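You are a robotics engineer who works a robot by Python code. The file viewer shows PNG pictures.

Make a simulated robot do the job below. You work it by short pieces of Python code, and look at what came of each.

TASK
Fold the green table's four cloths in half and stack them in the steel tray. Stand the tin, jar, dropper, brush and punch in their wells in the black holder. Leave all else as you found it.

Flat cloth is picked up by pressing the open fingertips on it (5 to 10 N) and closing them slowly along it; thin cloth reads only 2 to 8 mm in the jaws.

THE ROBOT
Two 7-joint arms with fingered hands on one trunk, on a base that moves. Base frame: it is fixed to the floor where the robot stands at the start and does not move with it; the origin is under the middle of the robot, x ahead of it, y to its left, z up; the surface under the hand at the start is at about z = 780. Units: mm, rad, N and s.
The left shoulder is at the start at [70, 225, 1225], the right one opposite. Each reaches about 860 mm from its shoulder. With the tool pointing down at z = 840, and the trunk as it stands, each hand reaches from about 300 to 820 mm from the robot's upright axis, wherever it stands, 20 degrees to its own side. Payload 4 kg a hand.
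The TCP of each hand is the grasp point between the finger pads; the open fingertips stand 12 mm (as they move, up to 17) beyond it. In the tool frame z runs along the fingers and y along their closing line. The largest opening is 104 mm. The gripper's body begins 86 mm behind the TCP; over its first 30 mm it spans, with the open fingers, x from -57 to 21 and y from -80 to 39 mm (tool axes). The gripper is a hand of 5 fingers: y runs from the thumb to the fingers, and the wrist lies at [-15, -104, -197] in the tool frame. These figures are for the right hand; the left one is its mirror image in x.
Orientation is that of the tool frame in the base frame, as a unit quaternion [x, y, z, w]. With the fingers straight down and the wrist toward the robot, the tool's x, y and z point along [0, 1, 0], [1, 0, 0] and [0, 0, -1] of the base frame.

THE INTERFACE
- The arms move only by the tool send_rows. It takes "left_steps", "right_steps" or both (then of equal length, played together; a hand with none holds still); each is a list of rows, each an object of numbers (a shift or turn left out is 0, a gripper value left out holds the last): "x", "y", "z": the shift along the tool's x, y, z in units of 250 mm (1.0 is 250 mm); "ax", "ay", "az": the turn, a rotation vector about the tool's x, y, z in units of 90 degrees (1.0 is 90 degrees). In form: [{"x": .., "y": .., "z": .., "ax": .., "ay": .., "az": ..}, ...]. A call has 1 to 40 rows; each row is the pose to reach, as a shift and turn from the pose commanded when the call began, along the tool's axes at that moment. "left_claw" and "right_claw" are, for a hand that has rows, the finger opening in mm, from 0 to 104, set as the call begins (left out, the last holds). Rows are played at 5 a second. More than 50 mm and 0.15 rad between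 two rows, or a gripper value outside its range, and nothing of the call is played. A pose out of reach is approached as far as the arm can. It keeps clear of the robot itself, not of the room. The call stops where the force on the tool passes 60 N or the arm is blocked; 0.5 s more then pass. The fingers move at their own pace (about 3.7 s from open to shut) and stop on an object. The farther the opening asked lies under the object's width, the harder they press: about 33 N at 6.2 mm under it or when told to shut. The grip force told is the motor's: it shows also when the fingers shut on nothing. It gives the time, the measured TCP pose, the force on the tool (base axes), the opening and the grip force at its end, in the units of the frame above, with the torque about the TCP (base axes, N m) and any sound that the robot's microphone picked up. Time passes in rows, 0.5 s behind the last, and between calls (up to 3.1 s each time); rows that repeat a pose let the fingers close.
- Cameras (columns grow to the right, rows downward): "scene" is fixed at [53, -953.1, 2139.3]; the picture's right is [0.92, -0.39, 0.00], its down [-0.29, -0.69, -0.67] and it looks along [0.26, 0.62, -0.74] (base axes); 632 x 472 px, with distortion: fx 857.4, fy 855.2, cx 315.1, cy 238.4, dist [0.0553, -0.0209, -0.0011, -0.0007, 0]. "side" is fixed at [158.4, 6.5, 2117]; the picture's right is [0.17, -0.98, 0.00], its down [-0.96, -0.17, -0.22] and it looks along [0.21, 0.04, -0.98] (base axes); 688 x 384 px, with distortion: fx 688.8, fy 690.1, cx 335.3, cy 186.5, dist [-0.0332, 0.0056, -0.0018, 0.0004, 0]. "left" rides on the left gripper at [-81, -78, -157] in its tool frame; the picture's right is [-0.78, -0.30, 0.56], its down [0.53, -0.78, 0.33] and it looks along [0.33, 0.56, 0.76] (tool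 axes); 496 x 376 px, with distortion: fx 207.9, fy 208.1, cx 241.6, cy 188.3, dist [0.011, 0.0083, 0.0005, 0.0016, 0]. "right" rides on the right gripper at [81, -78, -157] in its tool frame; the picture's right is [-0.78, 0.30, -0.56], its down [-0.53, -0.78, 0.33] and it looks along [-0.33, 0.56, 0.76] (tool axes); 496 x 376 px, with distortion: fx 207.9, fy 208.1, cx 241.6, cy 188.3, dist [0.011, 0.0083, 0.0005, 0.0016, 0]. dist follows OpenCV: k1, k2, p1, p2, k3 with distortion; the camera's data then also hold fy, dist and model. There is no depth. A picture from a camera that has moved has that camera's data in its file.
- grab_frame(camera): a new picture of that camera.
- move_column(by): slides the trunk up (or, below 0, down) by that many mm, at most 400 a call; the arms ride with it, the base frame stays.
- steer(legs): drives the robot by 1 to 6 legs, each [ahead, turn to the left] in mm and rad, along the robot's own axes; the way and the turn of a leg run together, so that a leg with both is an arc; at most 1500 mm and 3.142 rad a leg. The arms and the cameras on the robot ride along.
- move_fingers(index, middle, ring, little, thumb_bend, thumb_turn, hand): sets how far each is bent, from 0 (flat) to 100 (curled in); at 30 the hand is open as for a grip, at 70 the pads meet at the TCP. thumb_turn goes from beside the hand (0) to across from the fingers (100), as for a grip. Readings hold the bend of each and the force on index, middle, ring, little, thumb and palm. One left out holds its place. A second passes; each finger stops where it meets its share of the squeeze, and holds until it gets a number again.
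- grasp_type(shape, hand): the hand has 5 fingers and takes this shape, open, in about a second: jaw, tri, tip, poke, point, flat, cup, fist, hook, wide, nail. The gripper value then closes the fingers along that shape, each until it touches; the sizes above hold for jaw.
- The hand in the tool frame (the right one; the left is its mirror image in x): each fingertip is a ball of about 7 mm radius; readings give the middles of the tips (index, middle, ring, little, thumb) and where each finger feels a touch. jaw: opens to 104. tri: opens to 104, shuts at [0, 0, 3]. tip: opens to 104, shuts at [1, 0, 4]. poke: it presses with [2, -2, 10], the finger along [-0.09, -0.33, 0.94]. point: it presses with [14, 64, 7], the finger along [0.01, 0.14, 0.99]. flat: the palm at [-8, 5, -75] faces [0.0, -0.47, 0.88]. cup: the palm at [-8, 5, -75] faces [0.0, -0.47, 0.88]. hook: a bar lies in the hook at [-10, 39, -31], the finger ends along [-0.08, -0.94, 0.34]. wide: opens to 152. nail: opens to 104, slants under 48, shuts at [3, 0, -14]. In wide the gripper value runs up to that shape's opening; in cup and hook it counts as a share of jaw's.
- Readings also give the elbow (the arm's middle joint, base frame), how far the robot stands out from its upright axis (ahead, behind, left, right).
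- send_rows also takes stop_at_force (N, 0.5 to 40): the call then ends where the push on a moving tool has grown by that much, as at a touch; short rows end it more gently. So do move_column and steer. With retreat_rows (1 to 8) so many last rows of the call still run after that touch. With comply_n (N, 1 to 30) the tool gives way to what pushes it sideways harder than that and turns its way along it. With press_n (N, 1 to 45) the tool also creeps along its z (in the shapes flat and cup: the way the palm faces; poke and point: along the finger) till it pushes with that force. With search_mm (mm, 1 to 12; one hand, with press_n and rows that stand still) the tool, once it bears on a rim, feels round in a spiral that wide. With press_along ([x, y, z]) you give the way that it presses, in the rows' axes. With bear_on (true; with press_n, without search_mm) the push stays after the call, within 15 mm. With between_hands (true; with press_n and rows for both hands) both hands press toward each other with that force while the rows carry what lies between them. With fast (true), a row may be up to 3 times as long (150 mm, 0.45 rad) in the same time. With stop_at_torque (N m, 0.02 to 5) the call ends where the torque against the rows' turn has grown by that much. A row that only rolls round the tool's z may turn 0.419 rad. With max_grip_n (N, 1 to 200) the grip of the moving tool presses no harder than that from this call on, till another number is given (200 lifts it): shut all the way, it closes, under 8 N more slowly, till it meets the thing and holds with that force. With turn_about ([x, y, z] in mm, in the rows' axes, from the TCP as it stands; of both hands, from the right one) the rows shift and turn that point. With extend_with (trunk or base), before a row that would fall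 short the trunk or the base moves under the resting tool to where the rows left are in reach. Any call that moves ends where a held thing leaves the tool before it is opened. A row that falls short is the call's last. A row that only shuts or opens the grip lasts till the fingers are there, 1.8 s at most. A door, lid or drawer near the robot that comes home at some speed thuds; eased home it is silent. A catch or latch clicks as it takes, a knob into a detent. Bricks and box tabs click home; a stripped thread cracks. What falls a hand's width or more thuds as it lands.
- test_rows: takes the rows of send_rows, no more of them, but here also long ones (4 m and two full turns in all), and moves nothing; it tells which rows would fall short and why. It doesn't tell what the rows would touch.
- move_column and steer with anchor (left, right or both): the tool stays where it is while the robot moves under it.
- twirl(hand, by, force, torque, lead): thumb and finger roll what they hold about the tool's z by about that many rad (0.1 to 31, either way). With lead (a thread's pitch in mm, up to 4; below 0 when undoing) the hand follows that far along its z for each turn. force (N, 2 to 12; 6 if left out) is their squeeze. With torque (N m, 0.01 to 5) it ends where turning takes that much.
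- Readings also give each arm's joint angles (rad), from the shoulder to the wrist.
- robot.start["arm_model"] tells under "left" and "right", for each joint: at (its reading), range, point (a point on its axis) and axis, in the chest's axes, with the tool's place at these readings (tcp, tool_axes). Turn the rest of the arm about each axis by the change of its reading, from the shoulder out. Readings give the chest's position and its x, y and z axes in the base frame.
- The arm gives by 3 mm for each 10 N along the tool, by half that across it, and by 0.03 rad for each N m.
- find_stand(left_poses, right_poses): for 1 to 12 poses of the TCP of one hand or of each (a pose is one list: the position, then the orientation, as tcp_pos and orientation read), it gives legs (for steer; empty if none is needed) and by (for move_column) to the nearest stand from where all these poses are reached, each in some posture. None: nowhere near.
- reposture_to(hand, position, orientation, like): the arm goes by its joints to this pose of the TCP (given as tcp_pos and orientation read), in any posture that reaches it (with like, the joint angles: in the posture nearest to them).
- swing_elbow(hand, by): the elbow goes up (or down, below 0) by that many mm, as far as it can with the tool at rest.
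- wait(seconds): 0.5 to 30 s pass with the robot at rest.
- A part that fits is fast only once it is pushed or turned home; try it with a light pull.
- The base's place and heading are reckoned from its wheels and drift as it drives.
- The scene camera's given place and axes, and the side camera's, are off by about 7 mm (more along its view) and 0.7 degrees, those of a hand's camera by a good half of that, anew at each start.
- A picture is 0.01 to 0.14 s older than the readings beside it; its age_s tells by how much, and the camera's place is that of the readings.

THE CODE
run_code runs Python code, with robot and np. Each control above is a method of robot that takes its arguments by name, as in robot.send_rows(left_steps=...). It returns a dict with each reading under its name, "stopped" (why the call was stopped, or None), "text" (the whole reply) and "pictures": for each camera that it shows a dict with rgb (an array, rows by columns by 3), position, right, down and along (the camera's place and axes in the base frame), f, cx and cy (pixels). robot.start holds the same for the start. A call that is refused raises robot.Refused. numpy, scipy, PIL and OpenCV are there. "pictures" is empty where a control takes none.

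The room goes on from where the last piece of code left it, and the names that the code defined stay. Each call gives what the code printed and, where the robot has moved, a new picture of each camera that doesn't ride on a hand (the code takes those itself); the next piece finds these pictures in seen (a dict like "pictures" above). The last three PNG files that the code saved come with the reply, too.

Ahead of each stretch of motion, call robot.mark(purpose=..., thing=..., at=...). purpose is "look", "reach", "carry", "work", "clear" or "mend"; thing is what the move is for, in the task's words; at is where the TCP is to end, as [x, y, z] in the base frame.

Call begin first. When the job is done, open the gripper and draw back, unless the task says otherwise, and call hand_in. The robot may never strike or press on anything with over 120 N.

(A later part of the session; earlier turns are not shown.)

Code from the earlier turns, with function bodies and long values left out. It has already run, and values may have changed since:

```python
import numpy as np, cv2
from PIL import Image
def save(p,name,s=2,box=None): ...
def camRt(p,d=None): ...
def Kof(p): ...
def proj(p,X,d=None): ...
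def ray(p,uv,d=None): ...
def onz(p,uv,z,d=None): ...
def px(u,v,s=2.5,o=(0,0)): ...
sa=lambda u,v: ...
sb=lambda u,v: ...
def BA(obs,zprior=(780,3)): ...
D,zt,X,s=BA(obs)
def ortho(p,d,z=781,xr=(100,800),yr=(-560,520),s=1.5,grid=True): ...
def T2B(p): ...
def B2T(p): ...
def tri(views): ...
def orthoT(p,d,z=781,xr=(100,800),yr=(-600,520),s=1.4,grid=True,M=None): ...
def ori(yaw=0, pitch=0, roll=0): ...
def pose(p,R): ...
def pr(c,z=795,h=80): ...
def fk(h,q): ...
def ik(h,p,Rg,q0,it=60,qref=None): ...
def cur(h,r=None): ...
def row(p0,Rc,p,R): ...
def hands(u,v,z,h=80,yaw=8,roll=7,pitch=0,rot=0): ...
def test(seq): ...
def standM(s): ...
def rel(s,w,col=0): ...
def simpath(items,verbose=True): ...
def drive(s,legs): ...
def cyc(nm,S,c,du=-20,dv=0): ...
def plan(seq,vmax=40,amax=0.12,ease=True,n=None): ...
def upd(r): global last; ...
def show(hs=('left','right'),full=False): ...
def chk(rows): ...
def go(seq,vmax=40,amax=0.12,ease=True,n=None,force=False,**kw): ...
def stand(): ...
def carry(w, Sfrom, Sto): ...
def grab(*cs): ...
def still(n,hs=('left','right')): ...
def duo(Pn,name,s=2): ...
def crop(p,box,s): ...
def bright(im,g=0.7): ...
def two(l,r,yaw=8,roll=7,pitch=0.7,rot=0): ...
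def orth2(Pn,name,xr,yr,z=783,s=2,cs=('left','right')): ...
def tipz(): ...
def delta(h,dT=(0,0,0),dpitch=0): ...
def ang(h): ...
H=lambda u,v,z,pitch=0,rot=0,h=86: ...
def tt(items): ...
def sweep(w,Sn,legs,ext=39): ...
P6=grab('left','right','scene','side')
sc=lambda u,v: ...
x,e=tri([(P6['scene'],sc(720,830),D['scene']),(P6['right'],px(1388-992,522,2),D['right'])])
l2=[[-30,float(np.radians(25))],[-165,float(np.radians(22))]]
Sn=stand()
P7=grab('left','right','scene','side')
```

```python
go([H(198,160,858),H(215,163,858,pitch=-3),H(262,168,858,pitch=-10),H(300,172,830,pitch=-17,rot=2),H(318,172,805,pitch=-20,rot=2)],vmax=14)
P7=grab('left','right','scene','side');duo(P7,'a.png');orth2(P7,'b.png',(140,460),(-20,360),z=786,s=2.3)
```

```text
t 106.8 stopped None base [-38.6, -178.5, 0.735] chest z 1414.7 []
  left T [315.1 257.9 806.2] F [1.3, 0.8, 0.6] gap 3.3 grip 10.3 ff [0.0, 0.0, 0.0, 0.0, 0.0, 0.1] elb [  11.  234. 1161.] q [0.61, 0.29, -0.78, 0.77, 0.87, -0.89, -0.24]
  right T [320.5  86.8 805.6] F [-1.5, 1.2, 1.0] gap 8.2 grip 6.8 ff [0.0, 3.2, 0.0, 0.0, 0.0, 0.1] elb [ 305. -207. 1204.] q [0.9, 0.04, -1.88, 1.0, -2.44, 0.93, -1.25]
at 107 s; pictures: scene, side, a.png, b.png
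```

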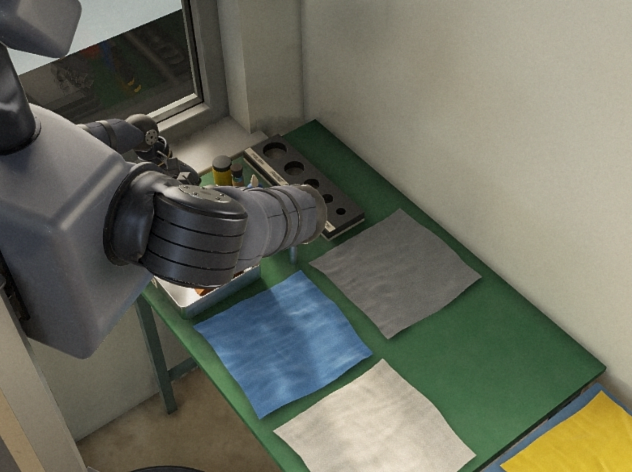

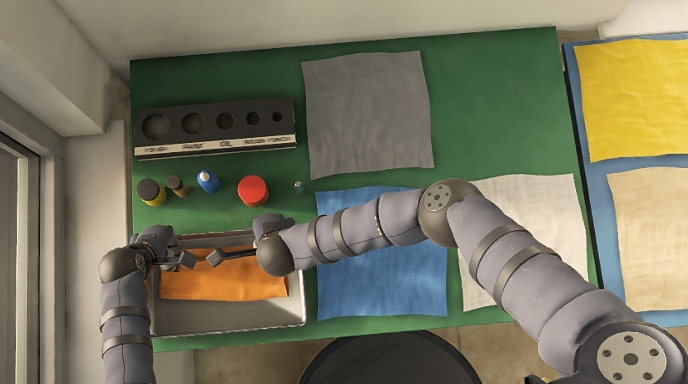

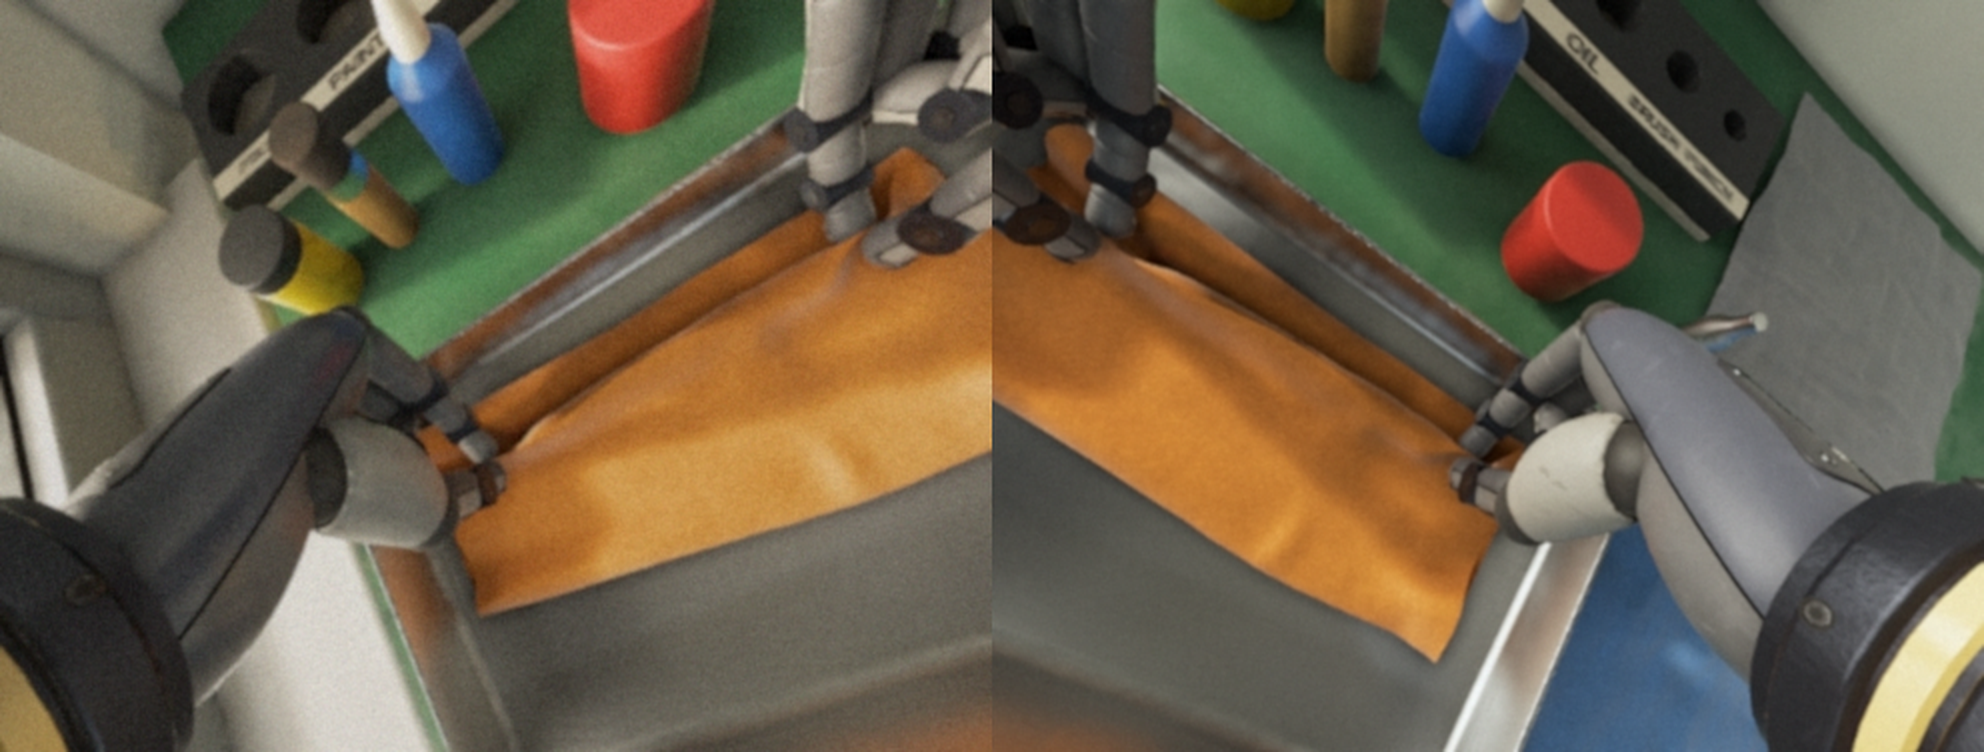

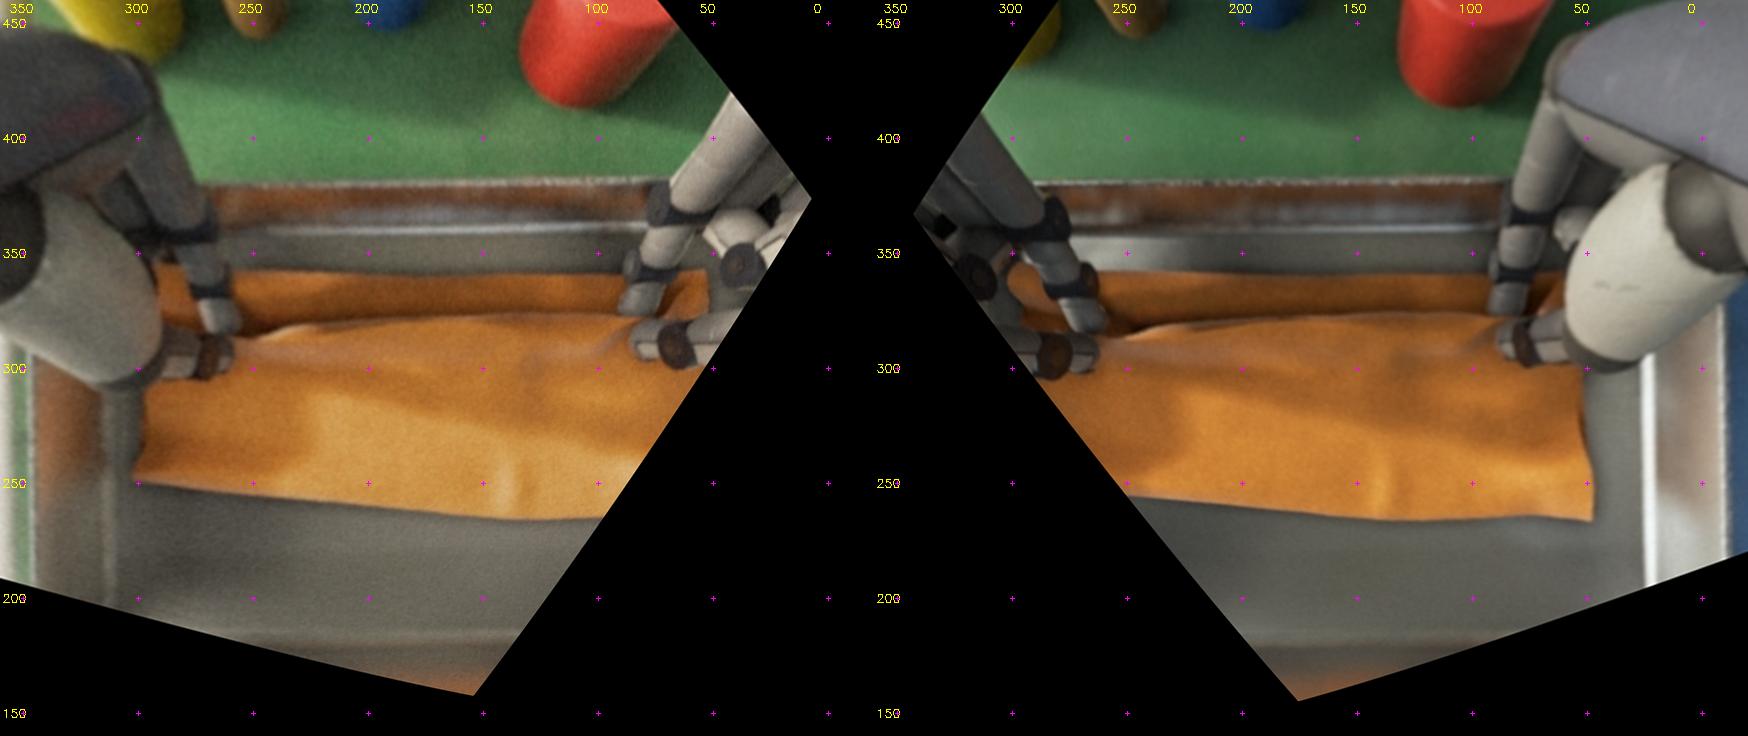

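```python
Image.fromarray(bright(np.hstack([crop(P7['left'],(180,180,310,330),6),crop(P7['right'],(170,200,300,350),6)]))).save('a.png')
Image.fromarray(bright(np.hstack([crop(P7['right'],(0,40,130,170),7),crop(P7['left'],(366,40,496,170),7)]))).save('b.png')
Image.fromarray(bright(crop(P7['side'],(130,215,320,345),8))).save('c.png')
```

```text
at 107 s; pictures: a.png, b.png, c.png
```

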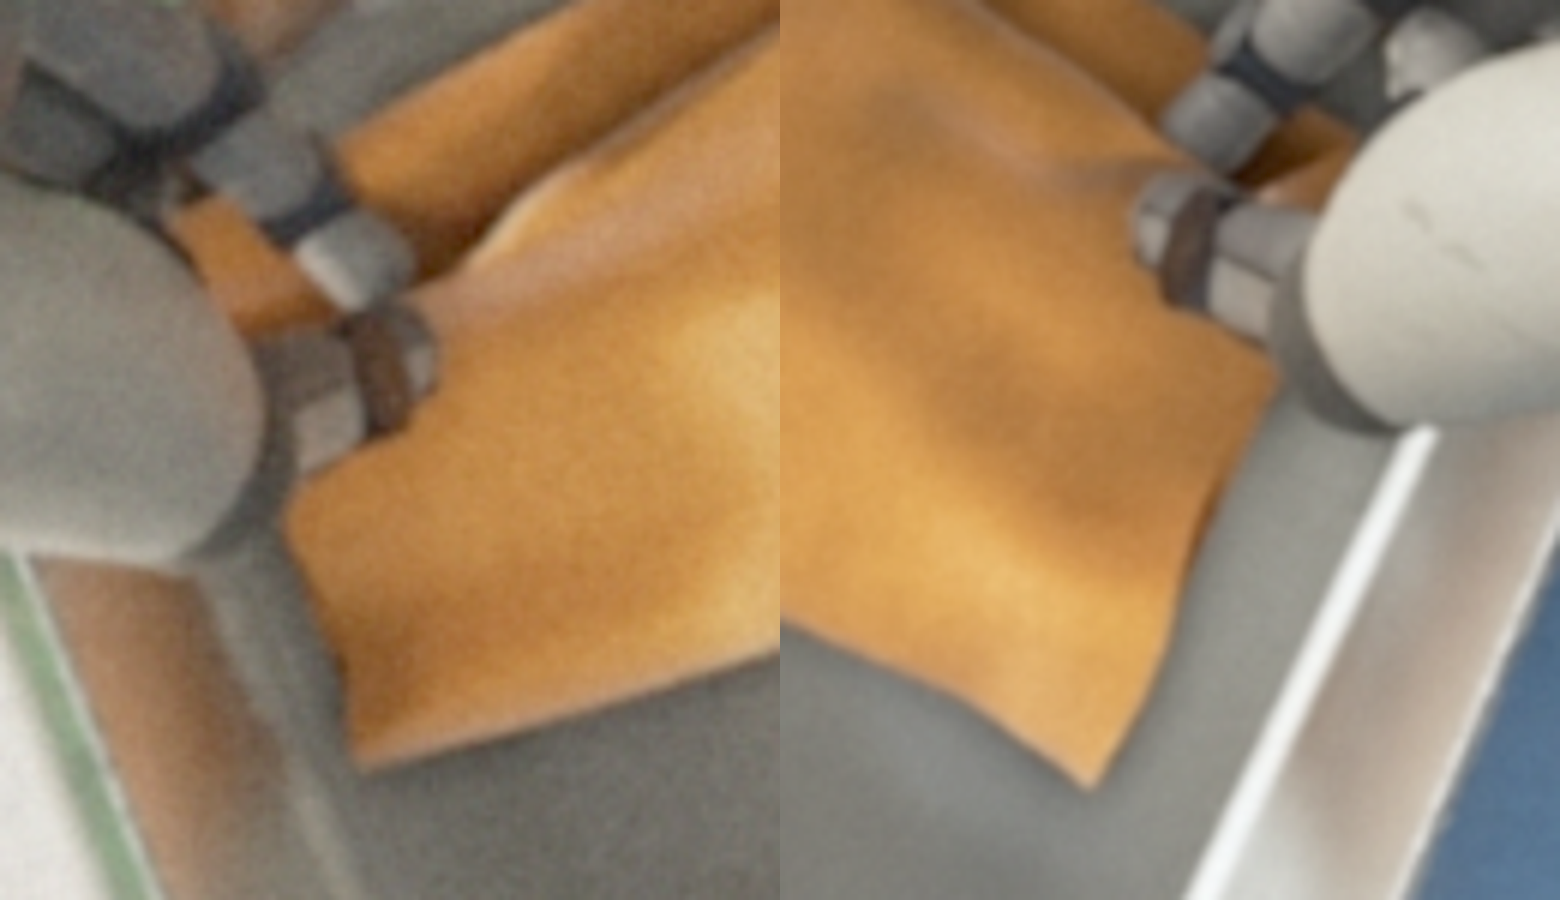

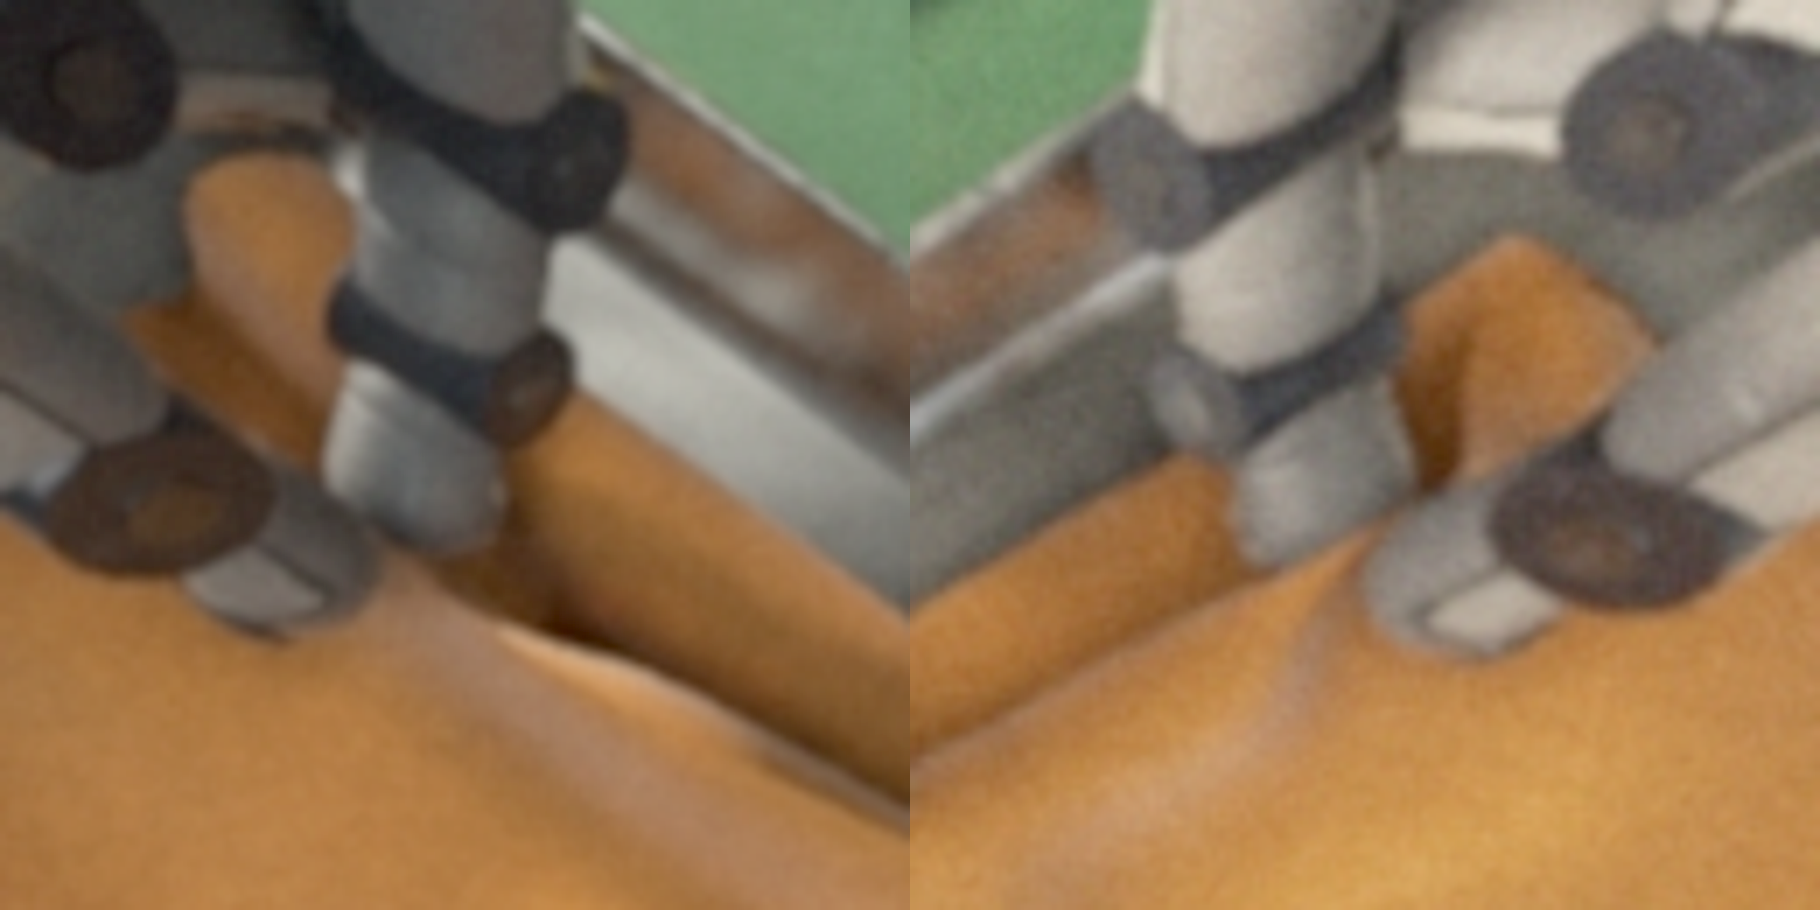

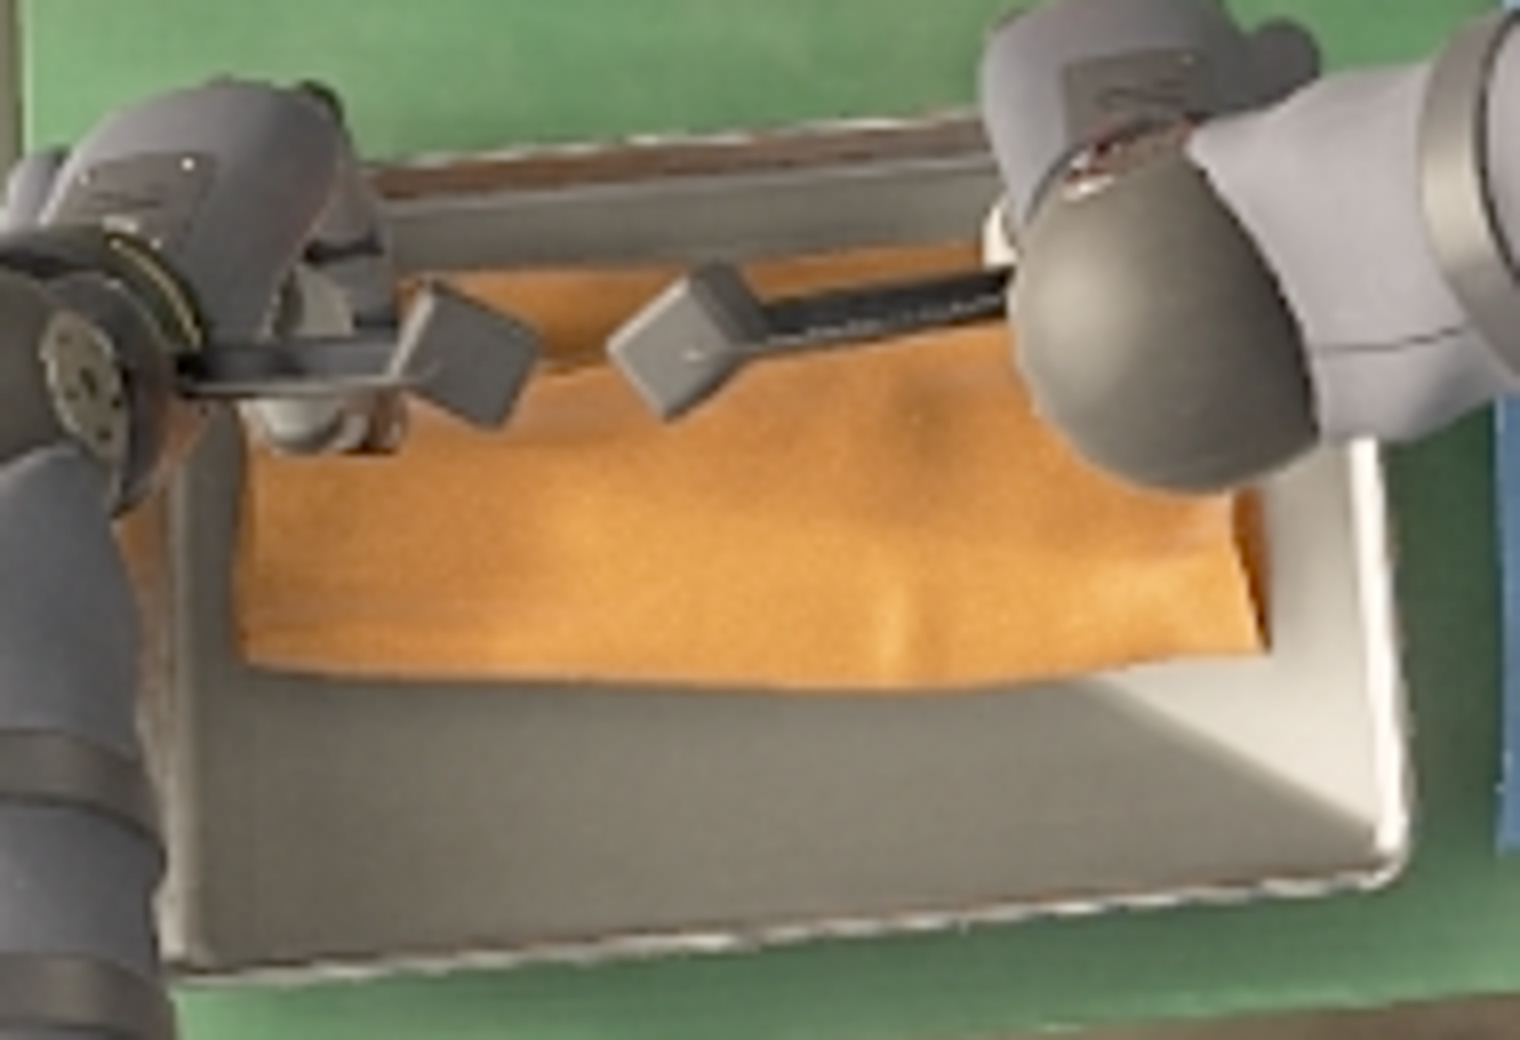

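```python
robot.mark(purpose='mend',thing='orange cloth',at=[float(a) for a in H(195,168,868)['right'][0]])
go([H(298,172,830,pitch=-15,rot=1),H(250,170,864,pitch=-7),H(195,168,870,pitch=0)],vmax=18)
P7=grab('left','right','scene','side');duo(P7,'a.png');orth2(P7,'b.png',(140,460),(-20,360),z=785,s=2.3)
Image.fromarray(bright(crop(P7['side'],(130,215,320,345),8))).save('c.png')
```

```text
t 109.7 stopped None base [-38.6, -178.5, 0.735] chest z 1413.8 []
  left T [195.4 255.  870.2] F [1.5, 0.3, 0.6] gap 3.3 grip 10.2 ff [0.0, 0.0, 0.1, 0.1, 0.1, 0.1] elb [-195.  293. 1178.] q [0.09, 0.8, -0.64, 1.62, 0.92, -0.62, -0.11]
  right T [196.4  82.  871. ] F [-0.2, 0.6, 0.5] gap 0.7 grip 4.8 ff [0.1, 0.0, 0.0, 0.0, 0.1, 0.0] elb [ 276. -184. 1189.] q [0.84, -0.06, -2.02, 1.46, -2.86, 1.56, -0.74]
at 110 s; pictures: scene, side, a.png, b.png, c.png
```

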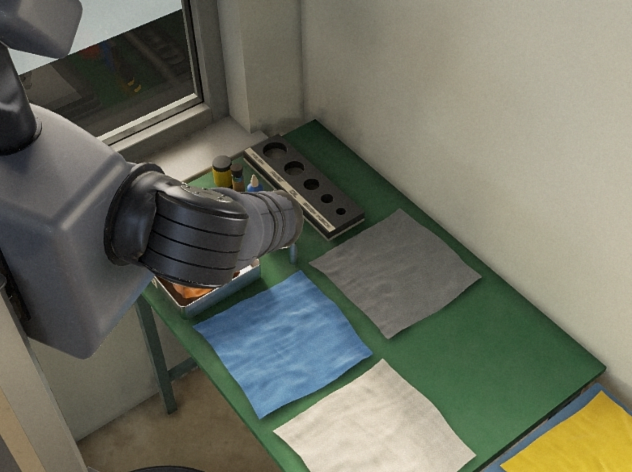

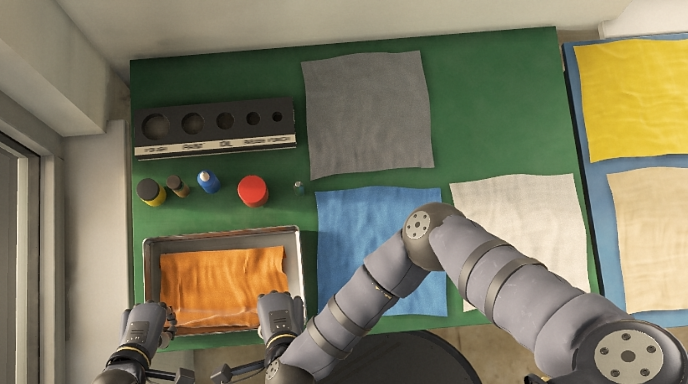

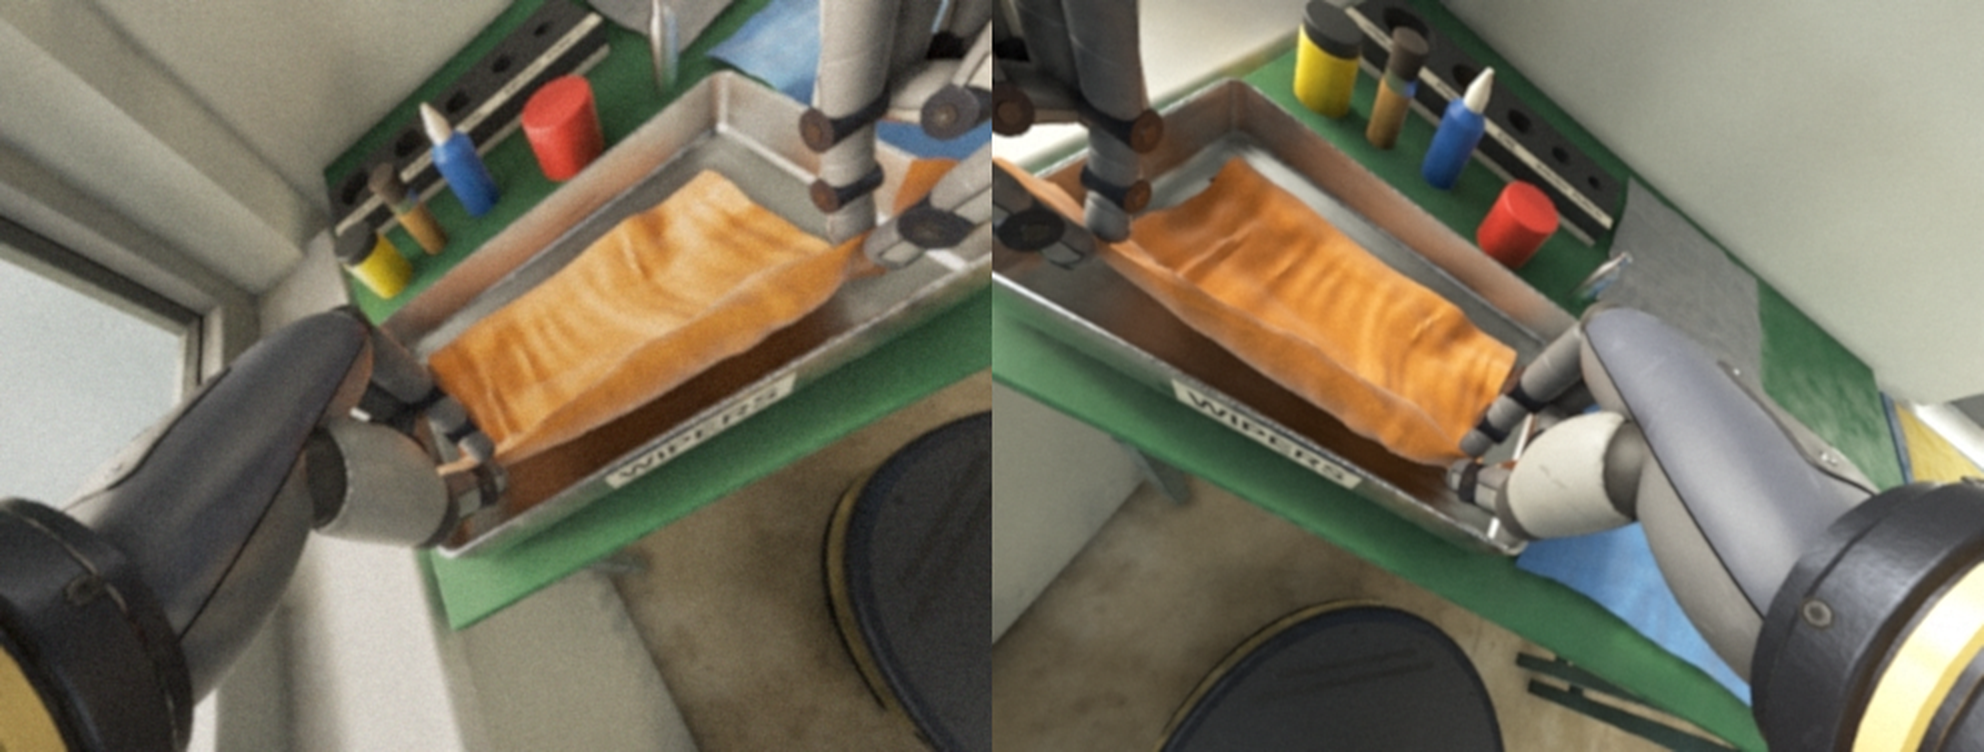

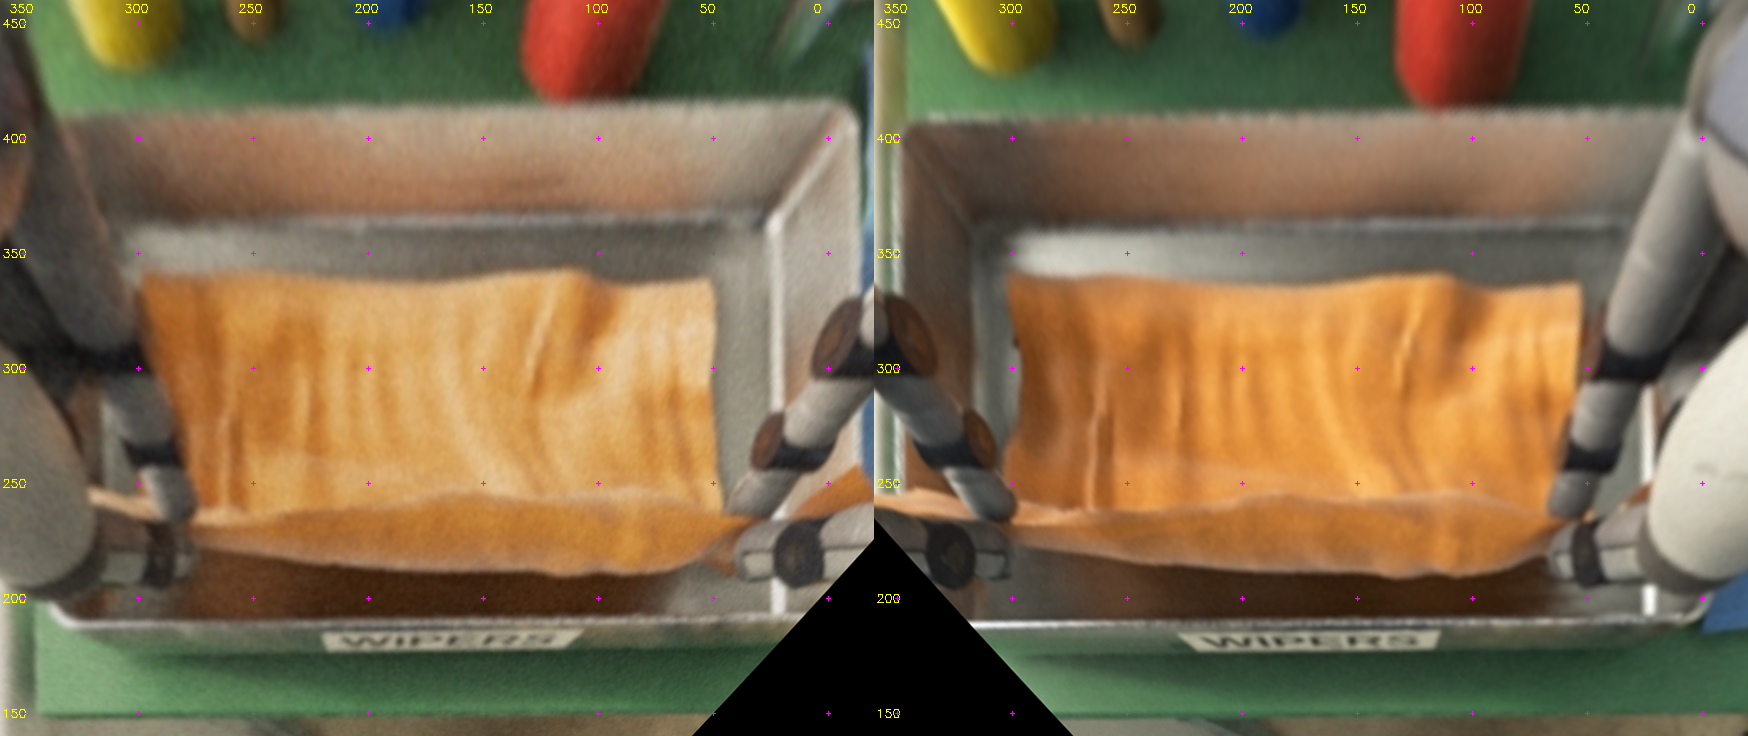

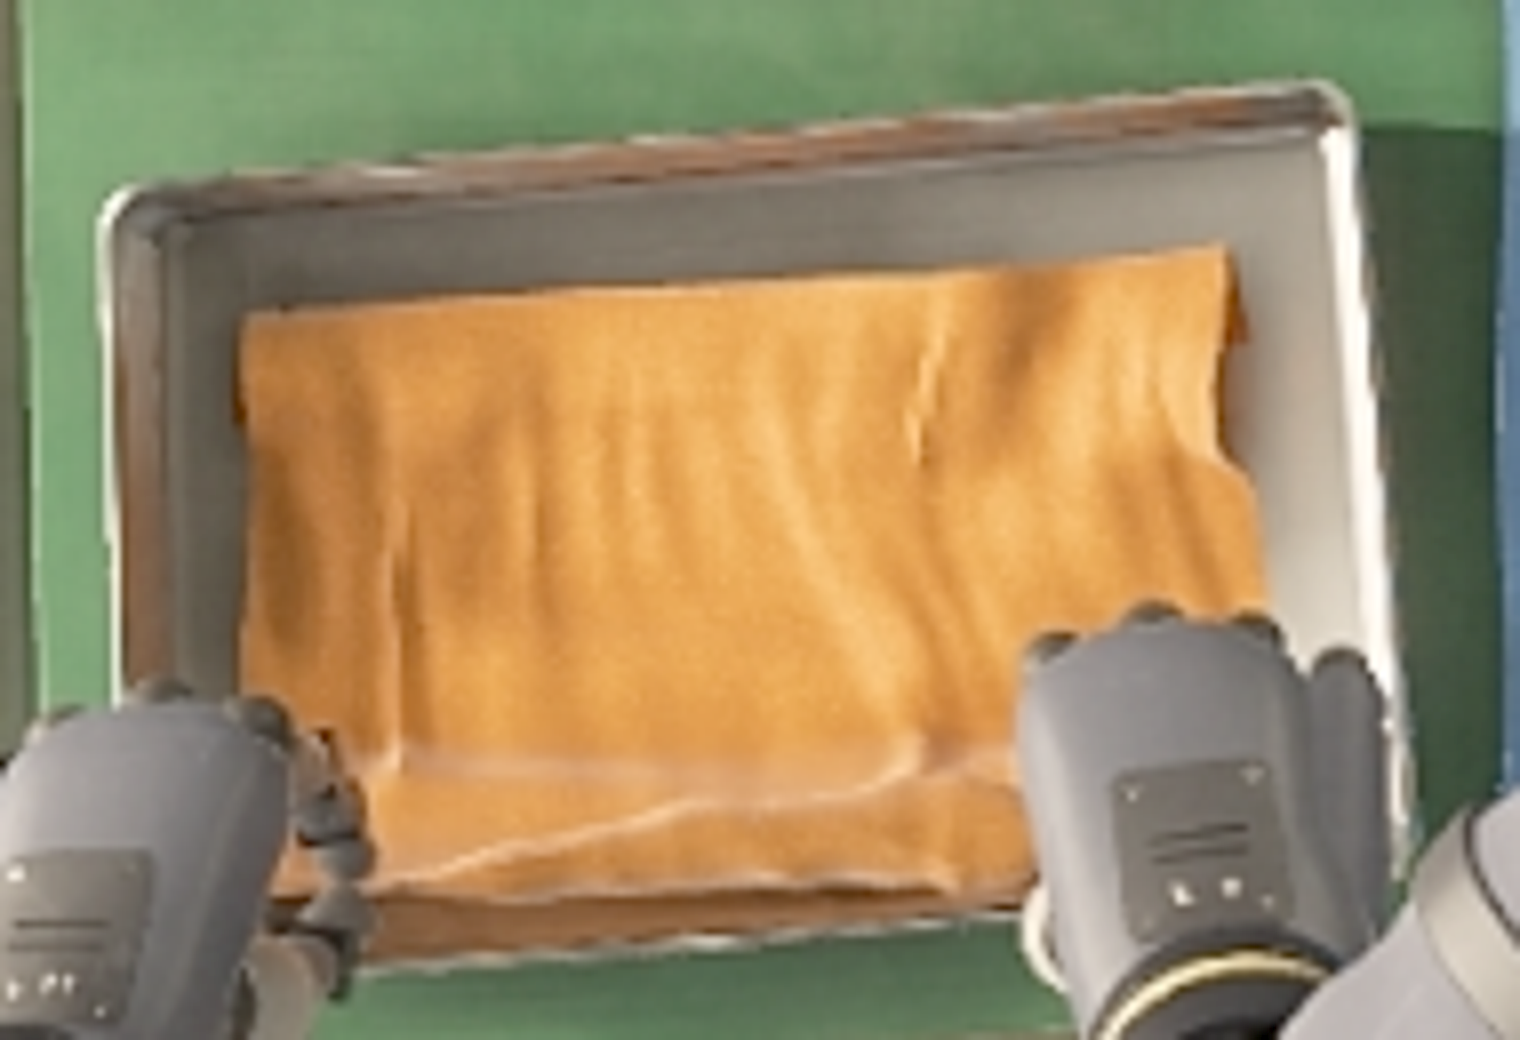

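```python
robot.mark(purpose='mend',thing='orange cloth',at=[float(a) for a in H(200,168,872)['right'][0]])
go([H(250,166,960),H(305,164,1035),H(360,163,1050),H(392,163,1035),H(392,163,1000)],vmax=24)
P7=grab('left','right','scene','side');duo(P7,'a.png');orth2(P7,'b.png',(140,500),(-20,360),z=800,s=2.3)
```

```text
t 114.0 stopped None base [-38.6, -178.5, 0.735] chest z 1413.5 []
  left T [ 391.9  248.3 1000.6] F [0.7, 1.8, 1.9] gap 3.3 grip 10.4 ff [0.0, 0.0, 0.1, 0.0, 0.1, 0.0] elb [ -22.  285. 1183.] q [0.64, 0.48, -0.69, 1.39, 0.87, -1.01, -0.02]
  right T [392.3  76.8 999.7] F [-0.6, 1.3, 0.5] gap 0.7 grip 4.9 ff [0.0, 0.0, 0.0, 0.0, 0.0, 0.0] elb [ 379. -246. 1298.] q [1.23, 0.25, -1.84, 1.62, -2.6, 1.41, -1.04]
at 114 s; pictures: scene, side, a.png, b.png
```

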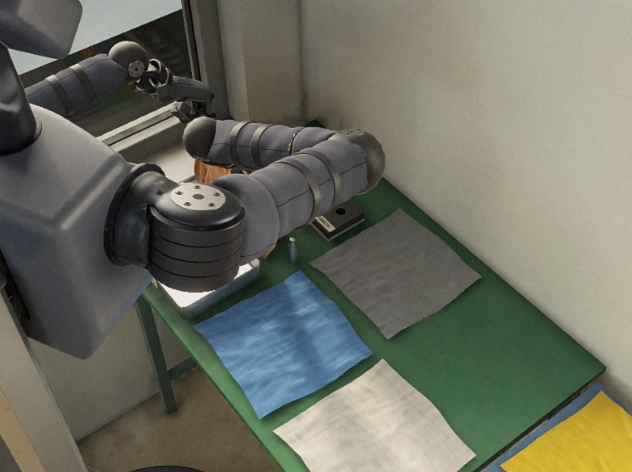

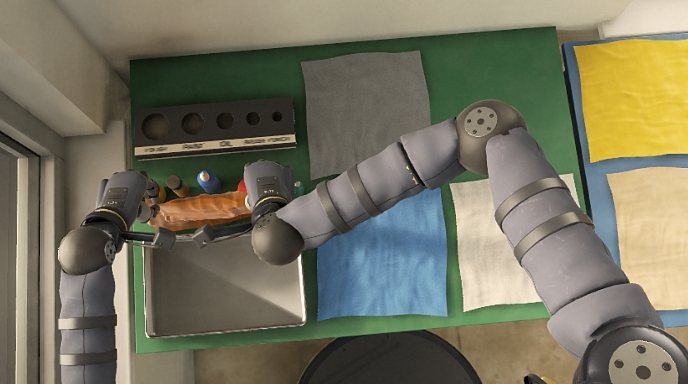

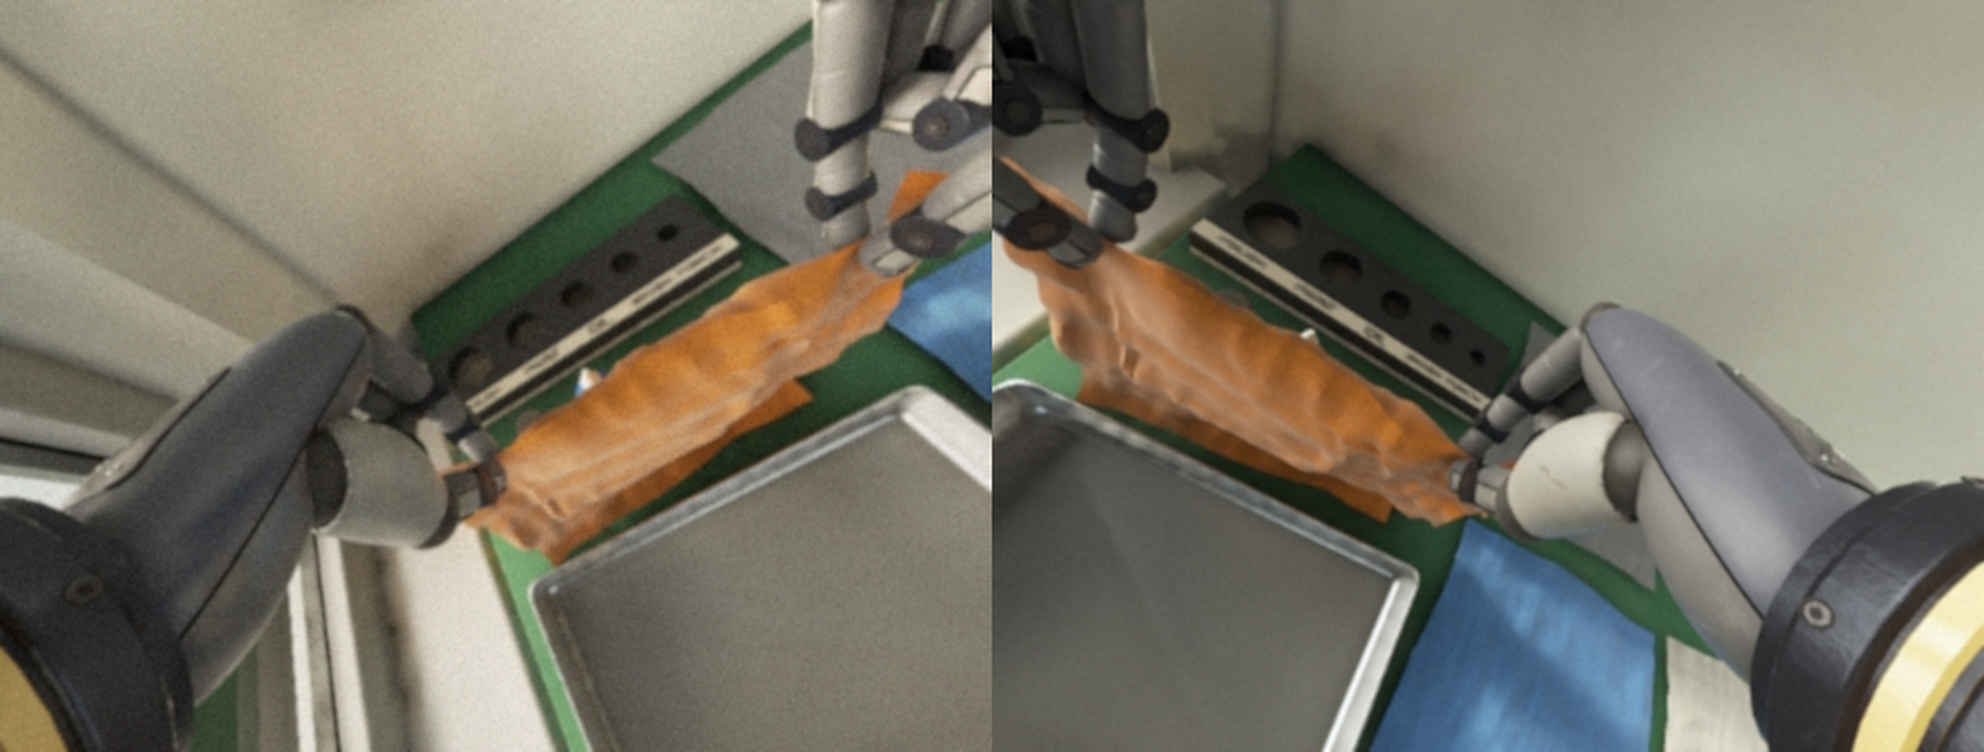

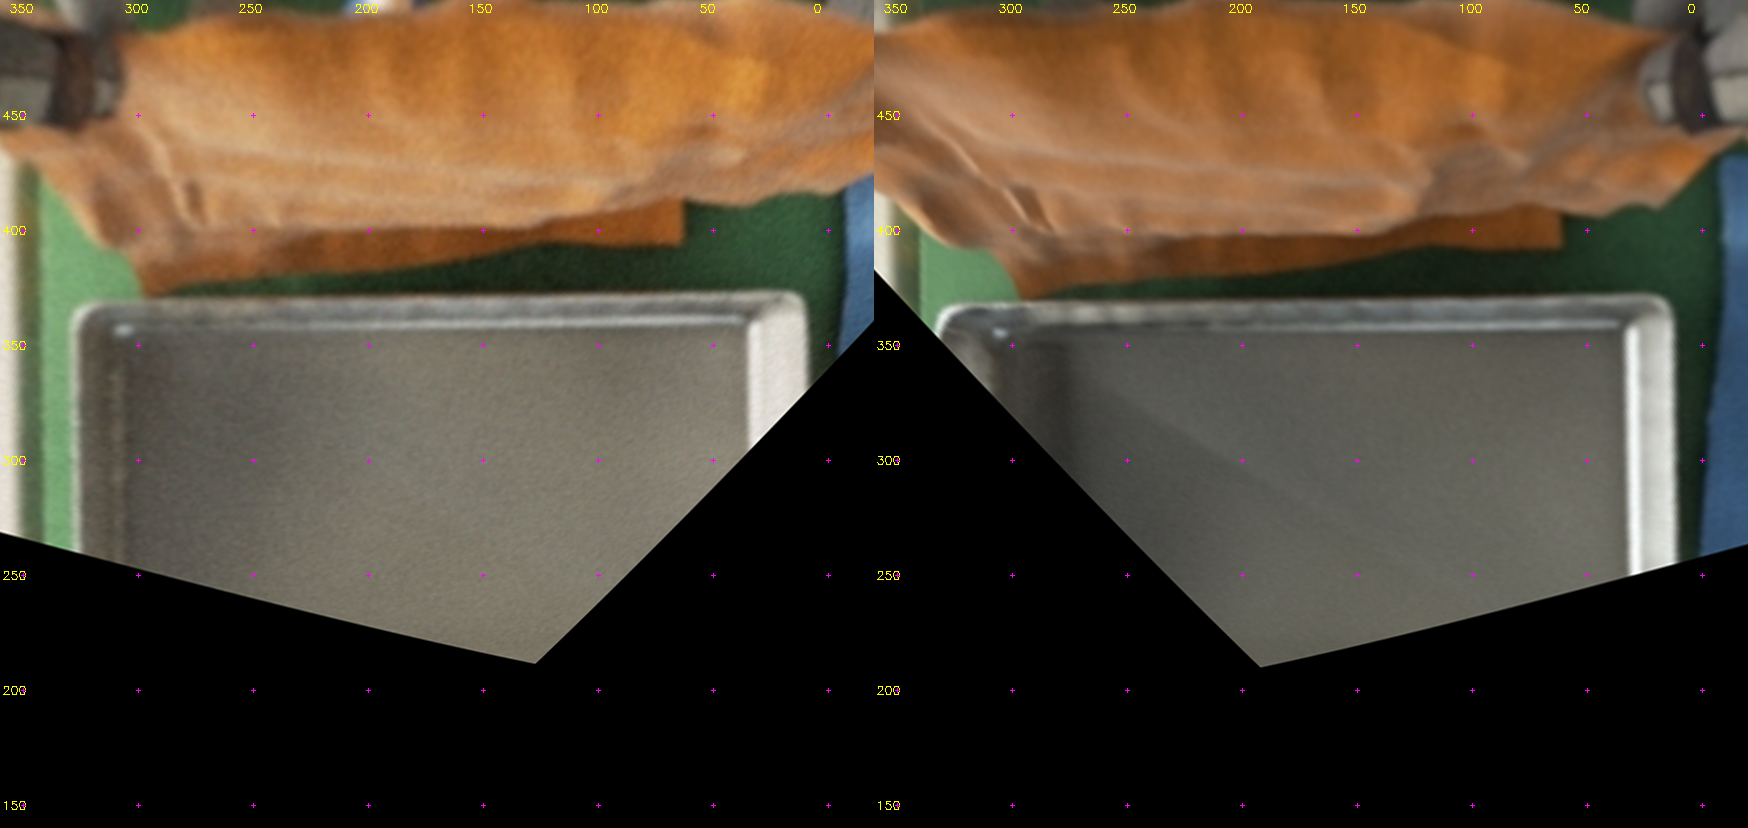

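```python
go([H(362,163,980),H(315,163,945),H(250,163,910),H(195,163,893)],vmax=14)
P7=grab('left','right','scene','side');duo(P7,'a.png');orth2(P7,'b.png',(140,460),(-20,360),z=785,s=2.3)
Image.fromarray(bright(crop(P7['side'],(130,215,320,345),8))).save('c.png')
```

```text
t 119.9 stopped None base [-38.6, -178.5, 0.735] chest z 1414.2 []
  left T [194.8 250.1 891.9] F [1.2, 0.6, 0.8] gap 3.3 grip 10.3 ff [0.0, 0.0, 0.1, 0.0, 0.1, 0.0] elb [-203.  298. 1185.] q [0.08, 0.83, -0.62, 1.7, 0.9, -0.65, -0.06]
  right T [194.3  76.1 893.8] F [0.2, -0.1, -0.1] gap 0.7 grip 4.6 ff [0.0, 0.0, 0.0, 0.1, 0.0, 0.0] elb [ 284. -189. 1193.] q [0.86, -0.04, -1.98, 1.55, -2.86, 1.64, -0.76]
at 120 s; pictures: scene, side, a.png, b.png, c.png
```

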